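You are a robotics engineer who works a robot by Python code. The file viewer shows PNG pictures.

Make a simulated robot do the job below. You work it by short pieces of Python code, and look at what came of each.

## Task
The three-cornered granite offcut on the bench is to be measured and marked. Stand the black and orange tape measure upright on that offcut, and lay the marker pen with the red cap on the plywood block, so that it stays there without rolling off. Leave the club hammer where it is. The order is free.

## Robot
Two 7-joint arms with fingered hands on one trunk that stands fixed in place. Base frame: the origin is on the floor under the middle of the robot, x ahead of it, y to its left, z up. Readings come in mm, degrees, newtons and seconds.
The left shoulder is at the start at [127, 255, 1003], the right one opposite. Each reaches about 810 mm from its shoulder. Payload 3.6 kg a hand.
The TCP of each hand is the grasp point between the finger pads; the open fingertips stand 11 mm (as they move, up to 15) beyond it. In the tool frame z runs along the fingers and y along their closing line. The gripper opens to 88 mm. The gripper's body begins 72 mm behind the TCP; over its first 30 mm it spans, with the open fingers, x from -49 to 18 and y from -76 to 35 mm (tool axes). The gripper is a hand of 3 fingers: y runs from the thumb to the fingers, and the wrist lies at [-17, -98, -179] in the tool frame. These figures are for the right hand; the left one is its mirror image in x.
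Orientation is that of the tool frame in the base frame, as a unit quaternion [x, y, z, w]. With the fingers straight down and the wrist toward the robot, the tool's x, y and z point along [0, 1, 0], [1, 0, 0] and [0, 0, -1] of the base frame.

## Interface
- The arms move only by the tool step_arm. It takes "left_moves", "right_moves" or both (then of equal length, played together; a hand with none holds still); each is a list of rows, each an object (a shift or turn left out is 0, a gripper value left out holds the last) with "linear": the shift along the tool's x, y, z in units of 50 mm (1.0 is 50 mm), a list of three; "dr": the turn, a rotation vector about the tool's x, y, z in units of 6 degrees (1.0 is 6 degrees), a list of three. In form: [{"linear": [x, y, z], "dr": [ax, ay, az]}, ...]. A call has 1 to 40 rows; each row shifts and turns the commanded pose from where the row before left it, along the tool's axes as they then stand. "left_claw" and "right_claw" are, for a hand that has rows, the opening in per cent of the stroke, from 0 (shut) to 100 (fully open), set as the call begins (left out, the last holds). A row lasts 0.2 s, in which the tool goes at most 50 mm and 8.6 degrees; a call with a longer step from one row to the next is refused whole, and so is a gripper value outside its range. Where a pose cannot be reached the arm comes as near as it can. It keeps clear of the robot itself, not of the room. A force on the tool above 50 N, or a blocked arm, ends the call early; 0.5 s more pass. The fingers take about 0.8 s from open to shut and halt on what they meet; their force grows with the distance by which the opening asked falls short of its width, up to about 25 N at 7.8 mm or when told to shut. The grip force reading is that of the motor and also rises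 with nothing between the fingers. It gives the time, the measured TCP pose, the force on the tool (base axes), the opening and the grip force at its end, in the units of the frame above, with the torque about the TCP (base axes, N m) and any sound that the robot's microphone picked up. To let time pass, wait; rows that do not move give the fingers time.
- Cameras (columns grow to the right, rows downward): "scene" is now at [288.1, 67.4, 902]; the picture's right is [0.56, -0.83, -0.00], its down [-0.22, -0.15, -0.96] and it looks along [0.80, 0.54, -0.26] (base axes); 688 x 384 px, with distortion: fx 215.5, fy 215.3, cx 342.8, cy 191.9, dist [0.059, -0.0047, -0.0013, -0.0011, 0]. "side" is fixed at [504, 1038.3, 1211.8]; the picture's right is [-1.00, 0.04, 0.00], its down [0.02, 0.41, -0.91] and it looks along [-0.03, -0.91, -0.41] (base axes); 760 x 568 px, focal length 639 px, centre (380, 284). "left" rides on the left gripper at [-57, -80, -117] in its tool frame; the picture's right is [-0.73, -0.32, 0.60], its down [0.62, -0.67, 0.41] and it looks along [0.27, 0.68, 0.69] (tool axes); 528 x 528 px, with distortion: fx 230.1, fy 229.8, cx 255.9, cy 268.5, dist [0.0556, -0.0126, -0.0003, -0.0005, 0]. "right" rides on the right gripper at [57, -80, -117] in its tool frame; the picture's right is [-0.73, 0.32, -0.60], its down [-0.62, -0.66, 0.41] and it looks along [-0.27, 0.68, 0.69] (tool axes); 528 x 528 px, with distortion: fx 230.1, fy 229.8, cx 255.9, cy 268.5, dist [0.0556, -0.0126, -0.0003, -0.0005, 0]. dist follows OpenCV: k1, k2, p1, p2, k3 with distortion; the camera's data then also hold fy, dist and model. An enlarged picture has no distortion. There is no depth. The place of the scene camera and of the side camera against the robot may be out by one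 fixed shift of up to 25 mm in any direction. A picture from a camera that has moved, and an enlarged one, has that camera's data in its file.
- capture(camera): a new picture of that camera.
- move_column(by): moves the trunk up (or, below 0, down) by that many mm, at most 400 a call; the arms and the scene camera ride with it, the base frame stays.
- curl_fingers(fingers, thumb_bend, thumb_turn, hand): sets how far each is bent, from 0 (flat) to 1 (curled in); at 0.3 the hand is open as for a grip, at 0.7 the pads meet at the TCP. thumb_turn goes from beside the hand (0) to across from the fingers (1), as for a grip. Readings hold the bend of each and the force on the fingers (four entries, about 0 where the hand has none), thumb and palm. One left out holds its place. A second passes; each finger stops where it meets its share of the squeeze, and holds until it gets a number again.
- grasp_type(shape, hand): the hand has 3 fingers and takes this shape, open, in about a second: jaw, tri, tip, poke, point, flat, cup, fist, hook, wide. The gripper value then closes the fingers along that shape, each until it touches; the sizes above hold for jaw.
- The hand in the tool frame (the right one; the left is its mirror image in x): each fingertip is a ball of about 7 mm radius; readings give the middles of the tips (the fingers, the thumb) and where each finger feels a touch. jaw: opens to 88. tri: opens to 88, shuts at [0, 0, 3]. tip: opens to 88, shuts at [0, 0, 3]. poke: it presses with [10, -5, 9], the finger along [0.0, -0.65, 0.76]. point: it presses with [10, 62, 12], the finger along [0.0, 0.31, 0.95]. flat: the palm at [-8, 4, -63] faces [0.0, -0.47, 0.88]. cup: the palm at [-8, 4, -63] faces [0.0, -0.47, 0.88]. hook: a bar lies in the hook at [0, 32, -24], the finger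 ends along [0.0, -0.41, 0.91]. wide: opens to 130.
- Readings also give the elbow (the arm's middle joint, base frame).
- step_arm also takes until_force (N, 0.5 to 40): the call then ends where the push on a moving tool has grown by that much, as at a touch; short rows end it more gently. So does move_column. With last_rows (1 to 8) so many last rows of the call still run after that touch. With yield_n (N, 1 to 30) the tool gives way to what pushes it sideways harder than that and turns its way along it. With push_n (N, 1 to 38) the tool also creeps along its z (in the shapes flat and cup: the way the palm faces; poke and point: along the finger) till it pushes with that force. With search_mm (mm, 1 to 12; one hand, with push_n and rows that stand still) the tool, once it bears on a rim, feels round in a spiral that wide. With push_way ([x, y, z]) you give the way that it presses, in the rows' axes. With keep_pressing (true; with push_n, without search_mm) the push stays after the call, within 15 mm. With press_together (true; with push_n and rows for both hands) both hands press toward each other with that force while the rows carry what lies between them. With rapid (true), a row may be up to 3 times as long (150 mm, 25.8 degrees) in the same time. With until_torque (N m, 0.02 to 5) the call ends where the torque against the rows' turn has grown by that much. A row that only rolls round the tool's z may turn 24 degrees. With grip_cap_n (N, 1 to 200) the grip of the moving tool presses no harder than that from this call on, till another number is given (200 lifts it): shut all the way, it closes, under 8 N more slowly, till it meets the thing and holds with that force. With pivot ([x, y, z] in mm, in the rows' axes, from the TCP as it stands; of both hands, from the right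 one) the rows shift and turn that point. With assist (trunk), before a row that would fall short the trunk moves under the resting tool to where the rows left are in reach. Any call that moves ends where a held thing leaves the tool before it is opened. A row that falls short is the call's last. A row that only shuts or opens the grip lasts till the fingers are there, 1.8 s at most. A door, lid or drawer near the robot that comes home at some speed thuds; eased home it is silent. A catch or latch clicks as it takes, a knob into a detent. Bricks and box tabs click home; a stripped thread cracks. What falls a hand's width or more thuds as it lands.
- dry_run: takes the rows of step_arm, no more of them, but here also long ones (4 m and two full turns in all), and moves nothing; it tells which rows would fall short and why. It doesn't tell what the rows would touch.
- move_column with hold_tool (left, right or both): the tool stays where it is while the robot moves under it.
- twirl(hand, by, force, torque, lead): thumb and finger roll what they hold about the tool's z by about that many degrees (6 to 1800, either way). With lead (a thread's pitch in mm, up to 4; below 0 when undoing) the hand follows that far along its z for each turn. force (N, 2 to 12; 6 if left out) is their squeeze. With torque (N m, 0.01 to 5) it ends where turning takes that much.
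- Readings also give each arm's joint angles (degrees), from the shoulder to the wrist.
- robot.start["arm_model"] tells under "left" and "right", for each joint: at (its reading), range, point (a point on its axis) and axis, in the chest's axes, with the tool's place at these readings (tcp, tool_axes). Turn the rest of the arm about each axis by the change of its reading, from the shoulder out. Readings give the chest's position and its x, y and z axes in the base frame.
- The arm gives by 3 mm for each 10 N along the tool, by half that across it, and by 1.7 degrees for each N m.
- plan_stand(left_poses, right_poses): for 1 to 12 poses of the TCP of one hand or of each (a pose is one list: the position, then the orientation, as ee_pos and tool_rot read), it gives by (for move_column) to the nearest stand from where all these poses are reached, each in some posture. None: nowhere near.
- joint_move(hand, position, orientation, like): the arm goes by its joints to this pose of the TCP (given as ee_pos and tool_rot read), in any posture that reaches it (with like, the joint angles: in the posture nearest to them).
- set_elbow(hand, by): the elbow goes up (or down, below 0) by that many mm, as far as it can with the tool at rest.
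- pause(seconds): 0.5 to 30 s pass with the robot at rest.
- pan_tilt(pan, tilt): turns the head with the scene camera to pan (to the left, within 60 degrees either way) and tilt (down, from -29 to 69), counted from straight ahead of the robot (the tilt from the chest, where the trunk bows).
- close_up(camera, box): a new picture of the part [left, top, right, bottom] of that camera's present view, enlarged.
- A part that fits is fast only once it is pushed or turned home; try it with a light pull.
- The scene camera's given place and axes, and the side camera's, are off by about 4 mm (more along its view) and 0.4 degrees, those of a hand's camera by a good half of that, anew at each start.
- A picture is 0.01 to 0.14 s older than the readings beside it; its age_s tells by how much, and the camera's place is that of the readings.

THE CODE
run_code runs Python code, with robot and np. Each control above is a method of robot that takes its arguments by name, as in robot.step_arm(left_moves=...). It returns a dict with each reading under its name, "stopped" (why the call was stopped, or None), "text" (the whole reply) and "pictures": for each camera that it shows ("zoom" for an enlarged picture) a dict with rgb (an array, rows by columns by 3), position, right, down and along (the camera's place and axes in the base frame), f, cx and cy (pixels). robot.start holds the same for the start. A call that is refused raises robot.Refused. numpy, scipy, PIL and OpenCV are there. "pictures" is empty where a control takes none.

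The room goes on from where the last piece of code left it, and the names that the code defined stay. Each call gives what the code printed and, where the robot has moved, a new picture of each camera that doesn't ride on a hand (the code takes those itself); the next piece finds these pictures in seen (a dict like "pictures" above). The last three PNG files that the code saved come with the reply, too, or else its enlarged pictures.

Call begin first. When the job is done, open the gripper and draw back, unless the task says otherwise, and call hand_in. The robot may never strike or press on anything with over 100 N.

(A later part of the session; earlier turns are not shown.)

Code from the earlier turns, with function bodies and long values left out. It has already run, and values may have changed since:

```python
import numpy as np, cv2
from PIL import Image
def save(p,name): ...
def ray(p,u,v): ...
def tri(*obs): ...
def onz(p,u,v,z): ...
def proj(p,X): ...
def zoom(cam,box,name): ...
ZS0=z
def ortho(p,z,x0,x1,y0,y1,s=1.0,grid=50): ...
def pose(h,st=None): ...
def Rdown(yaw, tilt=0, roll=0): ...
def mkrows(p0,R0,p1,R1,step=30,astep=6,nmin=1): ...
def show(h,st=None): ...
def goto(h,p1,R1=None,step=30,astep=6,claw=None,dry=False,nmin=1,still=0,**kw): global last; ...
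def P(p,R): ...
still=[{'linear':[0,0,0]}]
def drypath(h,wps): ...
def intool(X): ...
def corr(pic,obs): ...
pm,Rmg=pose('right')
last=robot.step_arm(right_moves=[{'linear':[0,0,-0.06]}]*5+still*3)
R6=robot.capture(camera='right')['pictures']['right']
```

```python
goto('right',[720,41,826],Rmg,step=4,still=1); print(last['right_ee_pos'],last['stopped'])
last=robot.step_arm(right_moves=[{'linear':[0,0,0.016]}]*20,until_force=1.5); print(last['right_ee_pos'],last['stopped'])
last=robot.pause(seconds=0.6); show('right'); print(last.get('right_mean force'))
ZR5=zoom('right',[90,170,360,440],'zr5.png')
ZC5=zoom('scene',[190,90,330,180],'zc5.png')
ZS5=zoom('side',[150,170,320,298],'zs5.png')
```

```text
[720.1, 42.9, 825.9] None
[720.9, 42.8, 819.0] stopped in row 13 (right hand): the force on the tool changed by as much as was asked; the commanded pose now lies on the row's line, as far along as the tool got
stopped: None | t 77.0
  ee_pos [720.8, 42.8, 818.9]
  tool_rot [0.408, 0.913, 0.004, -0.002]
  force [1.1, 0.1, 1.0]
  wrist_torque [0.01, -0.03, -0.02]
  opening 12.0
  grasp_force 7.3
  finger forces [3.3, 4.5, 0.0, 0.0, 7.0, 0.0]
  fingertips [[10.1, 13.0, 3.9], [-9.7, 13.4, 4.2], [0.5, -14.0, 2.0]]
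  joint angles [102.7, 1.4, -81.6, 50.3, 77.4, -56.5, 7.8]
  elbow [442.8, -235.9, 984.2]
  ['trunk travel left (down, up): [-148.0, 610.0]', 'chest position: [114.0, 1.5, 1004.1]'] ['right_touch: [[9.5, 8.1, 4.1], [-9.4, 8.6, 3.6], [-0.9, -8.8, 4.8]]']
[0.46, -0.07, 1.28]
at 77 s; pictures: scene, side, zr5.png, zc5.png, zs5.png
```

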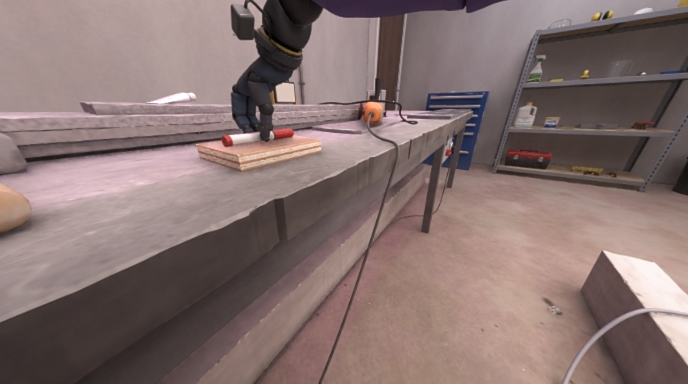

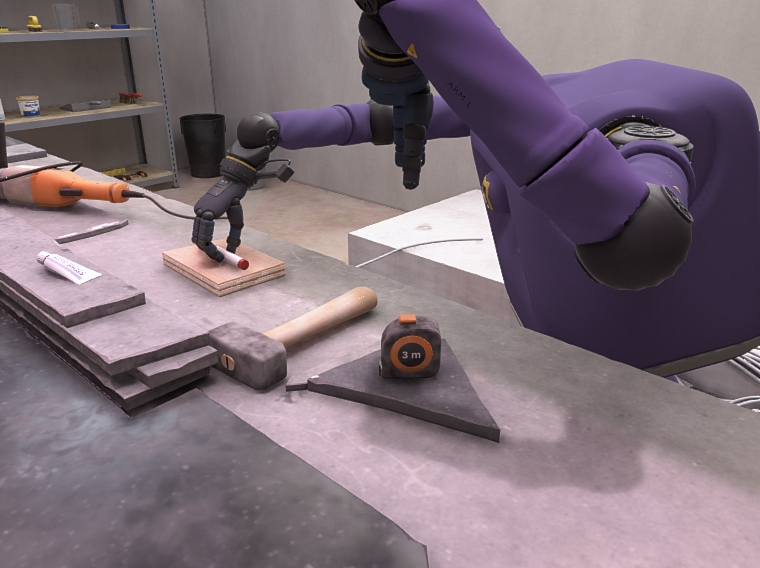

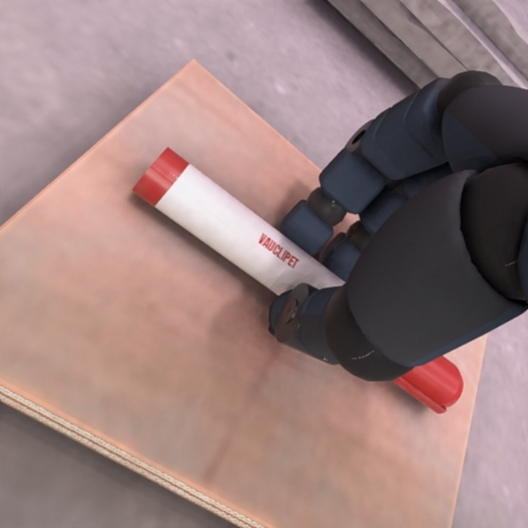

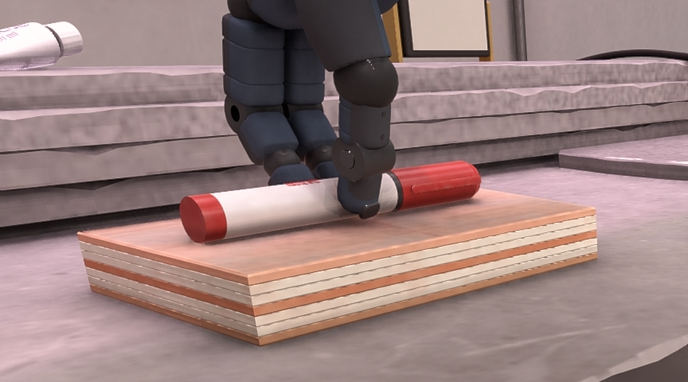

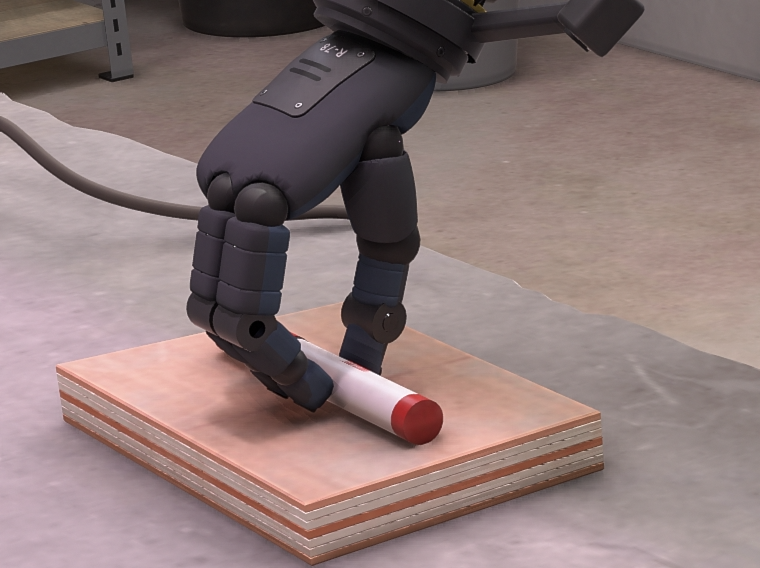

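```python
last=robot.step_arm(right_moves=still*4,right_claw=18); print(last['right_ee_pos'],last['right_opening'],last['right_finger forces'],last['stopped'])
last=robot.step_arm(right_moves=still*4,right_claw=23); print(last['right_ee_pos'],last['right_opening'],last['right_finger forces'],last['stopped'])
last=robot.pause(seconds=1.5); show('right')
ZR5=zoom('right',[90,170,360,440],'zr5.png')
ZC5=zoom('scene',[190,90,330,180],'zc5.png')
ZS5=zoom('side',[150,170,320,298],'zs5.png')
```

```text
[720.0, 42.3, 817.7] 14.3 [0.1, 0.2, 0.1, 0.1, 0.3, 0.1] None
[720.1, 42.3, 817.8] 18.4 [0.0, 0.1, 0.0, 0.0, 0.0, 0.0] None
stopped: None | t 80.6
  ee_pos [720.1, 42.3, 817.8]
  tool_rot [0.407, 0.913, 0.005, -0.002]
  force [-0.2, -0.3, -0.8]
  wrist_torque [0.0, 0.0, 0.01]
  opening 18.4
  grasp_force 0.0
  finger forces [0.0, 0.0, 0.0, 0.0, 0.0, 0.1]
  fingertips [[10.0, 18.0, 3.3], [-10.0, 17.7, 4.4], [-1.8, -17.4, 2.8]]
  joint angles [102.7, 1.4, -81.6, 50.3, 77.4, -56.5, 7.8]
  elbow [441.5, -236.9, 986.1]
  ['trunk travel left (down, up): [-148.0, 610.0]', 'chest position: [114.1, 1.4, 1004.0]'] []
at 81 s; pictures: scene, side, zr5.png, zc5.png, zs5.png
```

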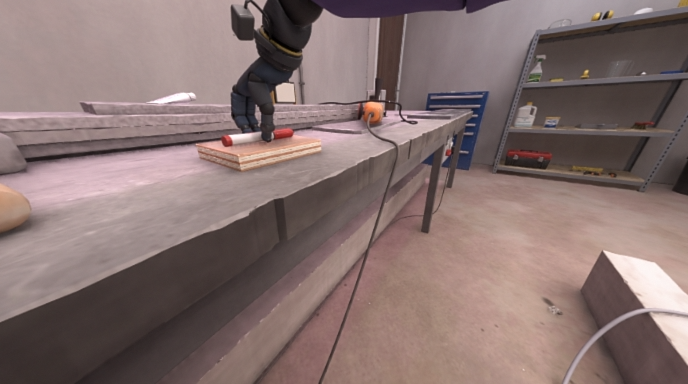

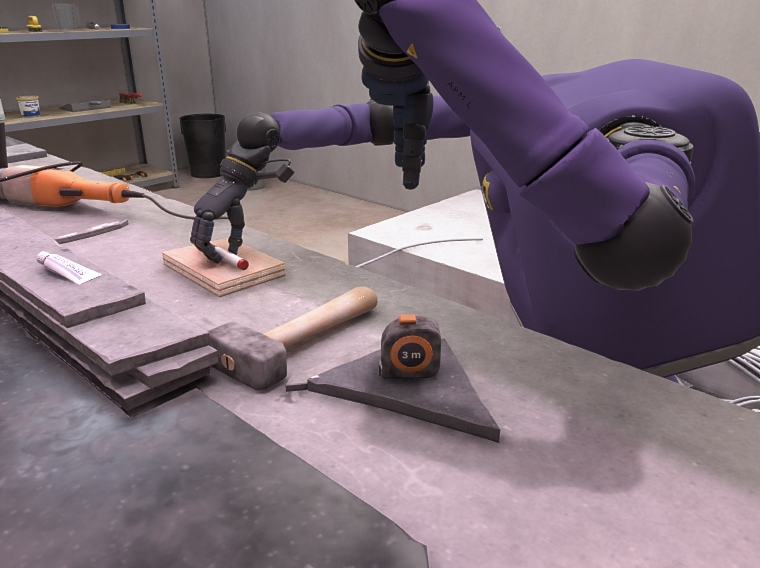

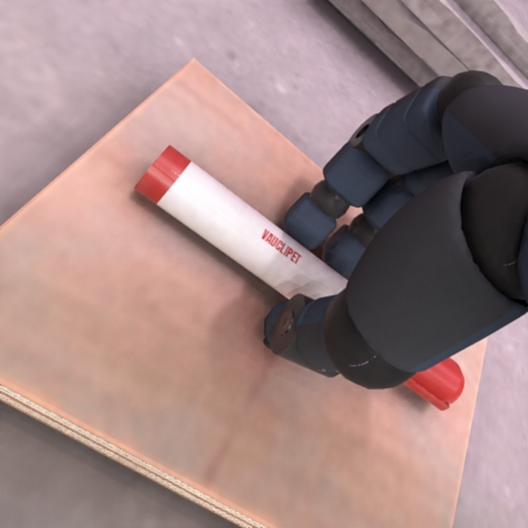

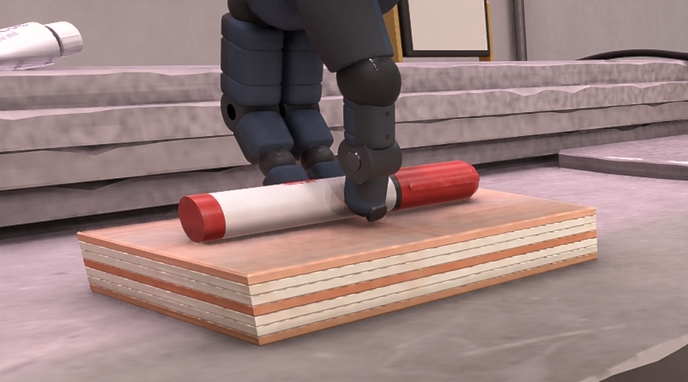

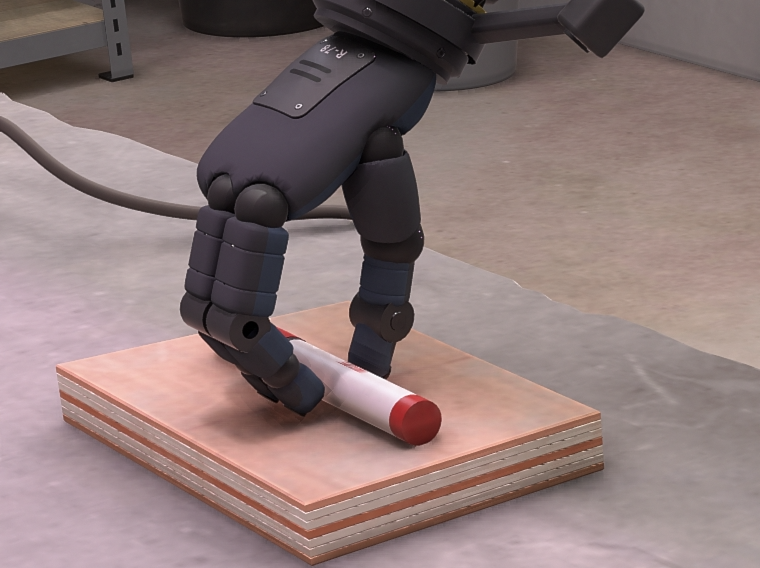

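```python
last=robot.step_arm(right_moves=still*4,right_claw=42); print(last['right_ee_pos'],last['right_opening'],last['right_finger forces'],last['stopped'])
def redc():
    z_=robot.close_up(camera='side',box=[200,230,280,290])['pictures']['zoom']; im=np.asarray(z_['rgb']).astype(int)
    m=(im[...,0]>1.9*im[...,1])&(im[...,0]>90); m[:,:350]=False
    ys,xs=np.nonzero(m); return round(xs.mean(),1),round(ys.mean(),1),len(xs)
print(redc())
for i in range(3):
    last=robot.pause(seconds=2); print(redc())
ZR5=zoom('right',[90,170,360,440],'zr5.png')
ZC5=zoom('scene',[190,90,330,180],'zc5.png')
```

```text
[720.1, 42.3, 817.8] 34.7 [0.0, 0.0, 0.1, 0.0, 0.0, 0.0] None
(np.float64(407.4), np.float64(327.2), 8594)
(np.float64(407.4), np.float64(327.2), 8599)
(np.float64(407.4), np.float64(327.3), 8604)
(np.float64(407.4), np.float64(327.3), 8607)
at 88 s; pictures: scene, side, zr5.png, zc5.png
```

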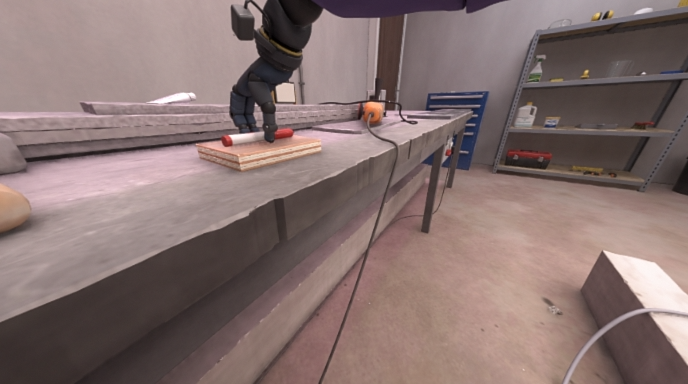

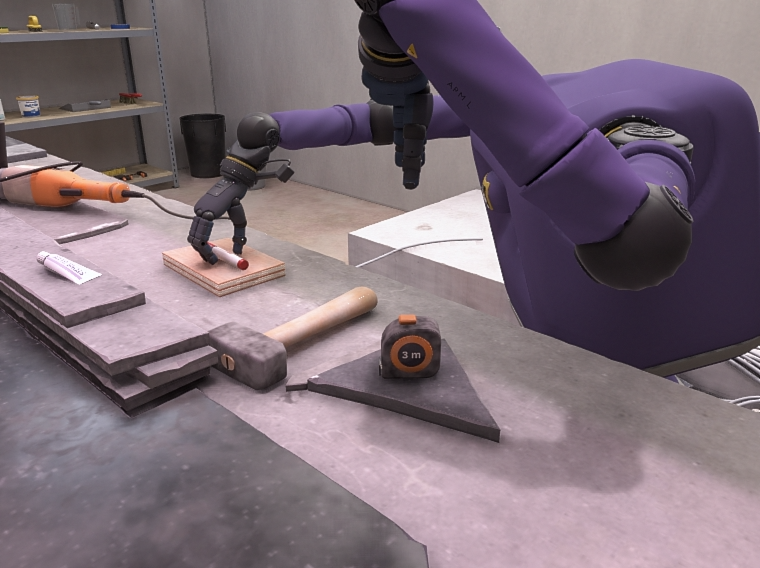

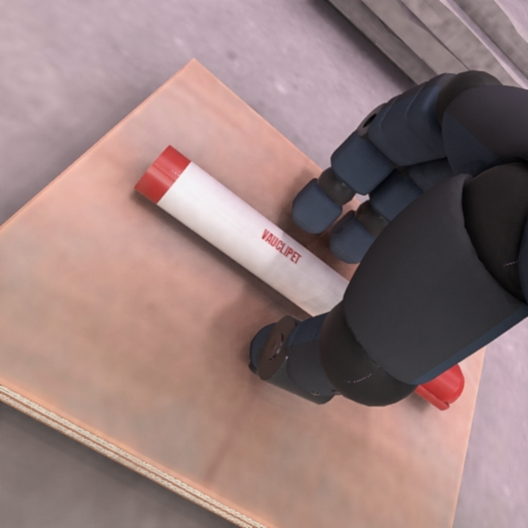

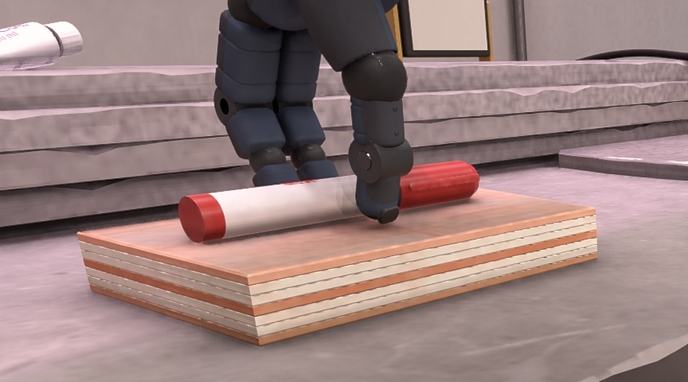

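```python
p,R=pose('right')
goto('right',p+[0,0,50],R,step=6); print(last['right_ee_pos'],last['stopped'])
print(goto('right',[560,-180,1030],Rdown(20),dry=True))
goto('right',[560,-180,1030],Rdown(20),step=25,claw=100); show('right')
last=robot.step_arm(left_moves=still*3,left_claw=100)
print(redc()); last=robot.pause(seconds=8); print(redc())
ZF=zoom('side',[140,190,540,470],'zf.png')
d=np.abs(cv2.GaussianBlur(np.asarray(ZF['rgb']).astype(np.float32),(5,5),0)-cv2.GaussianBlur(np.asarray(ZS0['rgb']).astype(np.float32),(5,5),0))
Image.fromarray(np.clip(d*4,0,255).astype(np.uint8)).save('diff.png')
last=robot.pan_tilt(pan=34,tilt=15)
RF=robot.capture(camera='right')['pictures']['right']; save(RF,'rf.png')
```

```text
[719.5, 43.8, 868.1] None
every row is in reach
right fingertips at the last pose, as now bent (base frame): [[581.0, -163.0, 1027.0], [588.0, -182.0, 1027.0], [535.0, -190.0, 1028.0]]
stopped: None | t 93.5
  ee_pos [561.4, -182.4, 1030.6]
  tool_rot [0.575, 0.818, -0.001, -0.001]
  force [-0.3, 1.0, -0.6]
  wrist_torque [-0.01, 0.01, 0.01]
  opening 88.1
  grasp_force 0.1
  finger forces [0.0, 0.0, 0.0, 0.0, 0.1, 0.1]
  fingertips [[9.8, 50.4, 4.2], [-9.8, 50.9, 3.6], [-0.2, -51.2, 0.9]]
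  joint angles [123.3, 46.1, -71.0, 107.6, 85.5, -88.8, 42.9]
  elbow [350.3, -460.6, 1080.8]
  ["right joints allow a turn about the tool's z of: [140.0, -120.0]", 'trunk travel left (down, up): [-148.0, 610.0]', 'chest position: [113.0, 2.1, 1006.4]'] []
(np.float64(407.6), np.float64(327.9), 8533)
(np.float64(407.5), np.float64(328.0), 8525)
at 104 s; pictures: scene, side, zf.png, diff.png, rf.png
```

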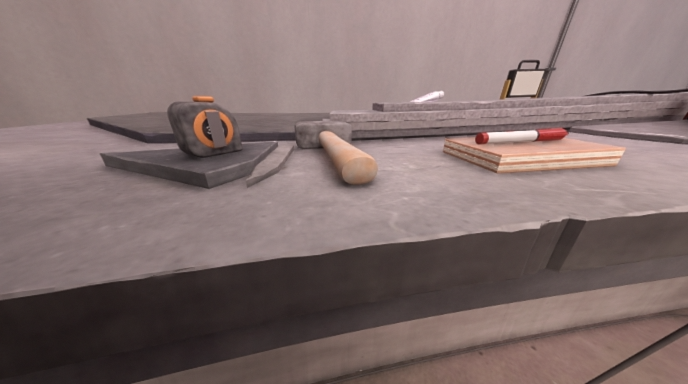

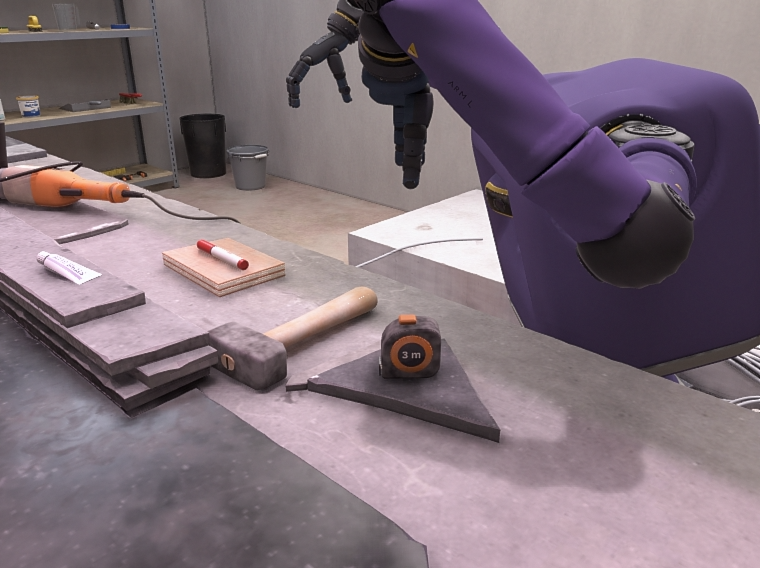

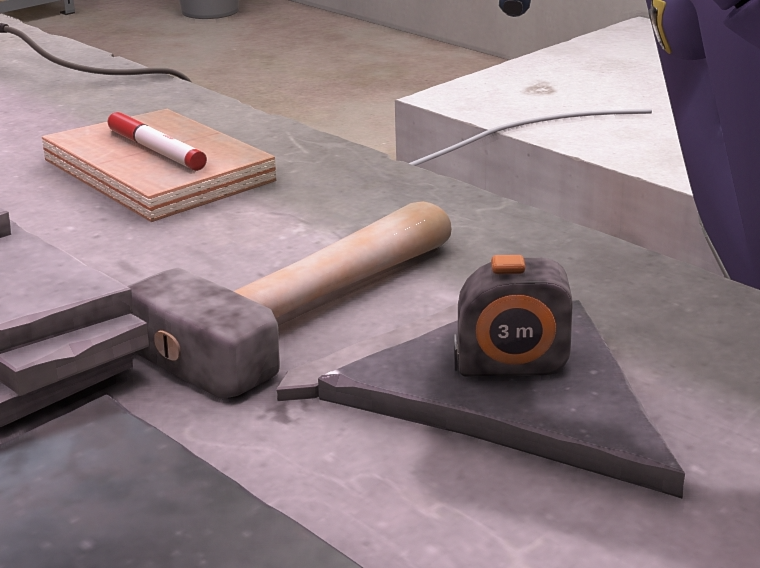

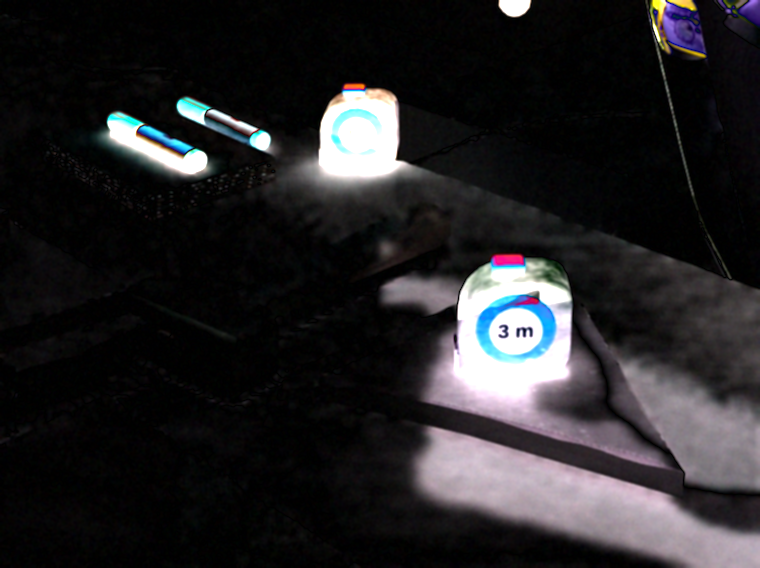

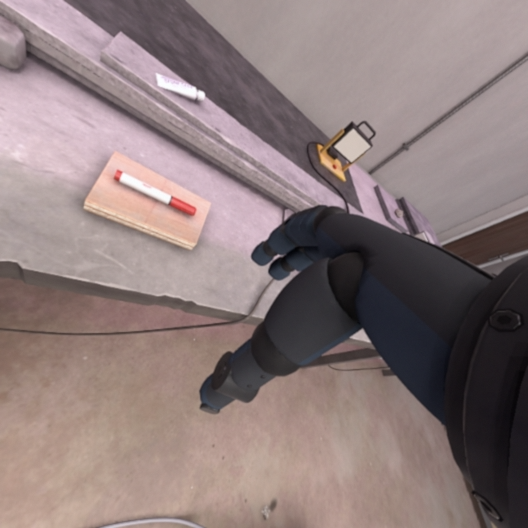

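Request:
hand_in()

```text
Handed in.
```

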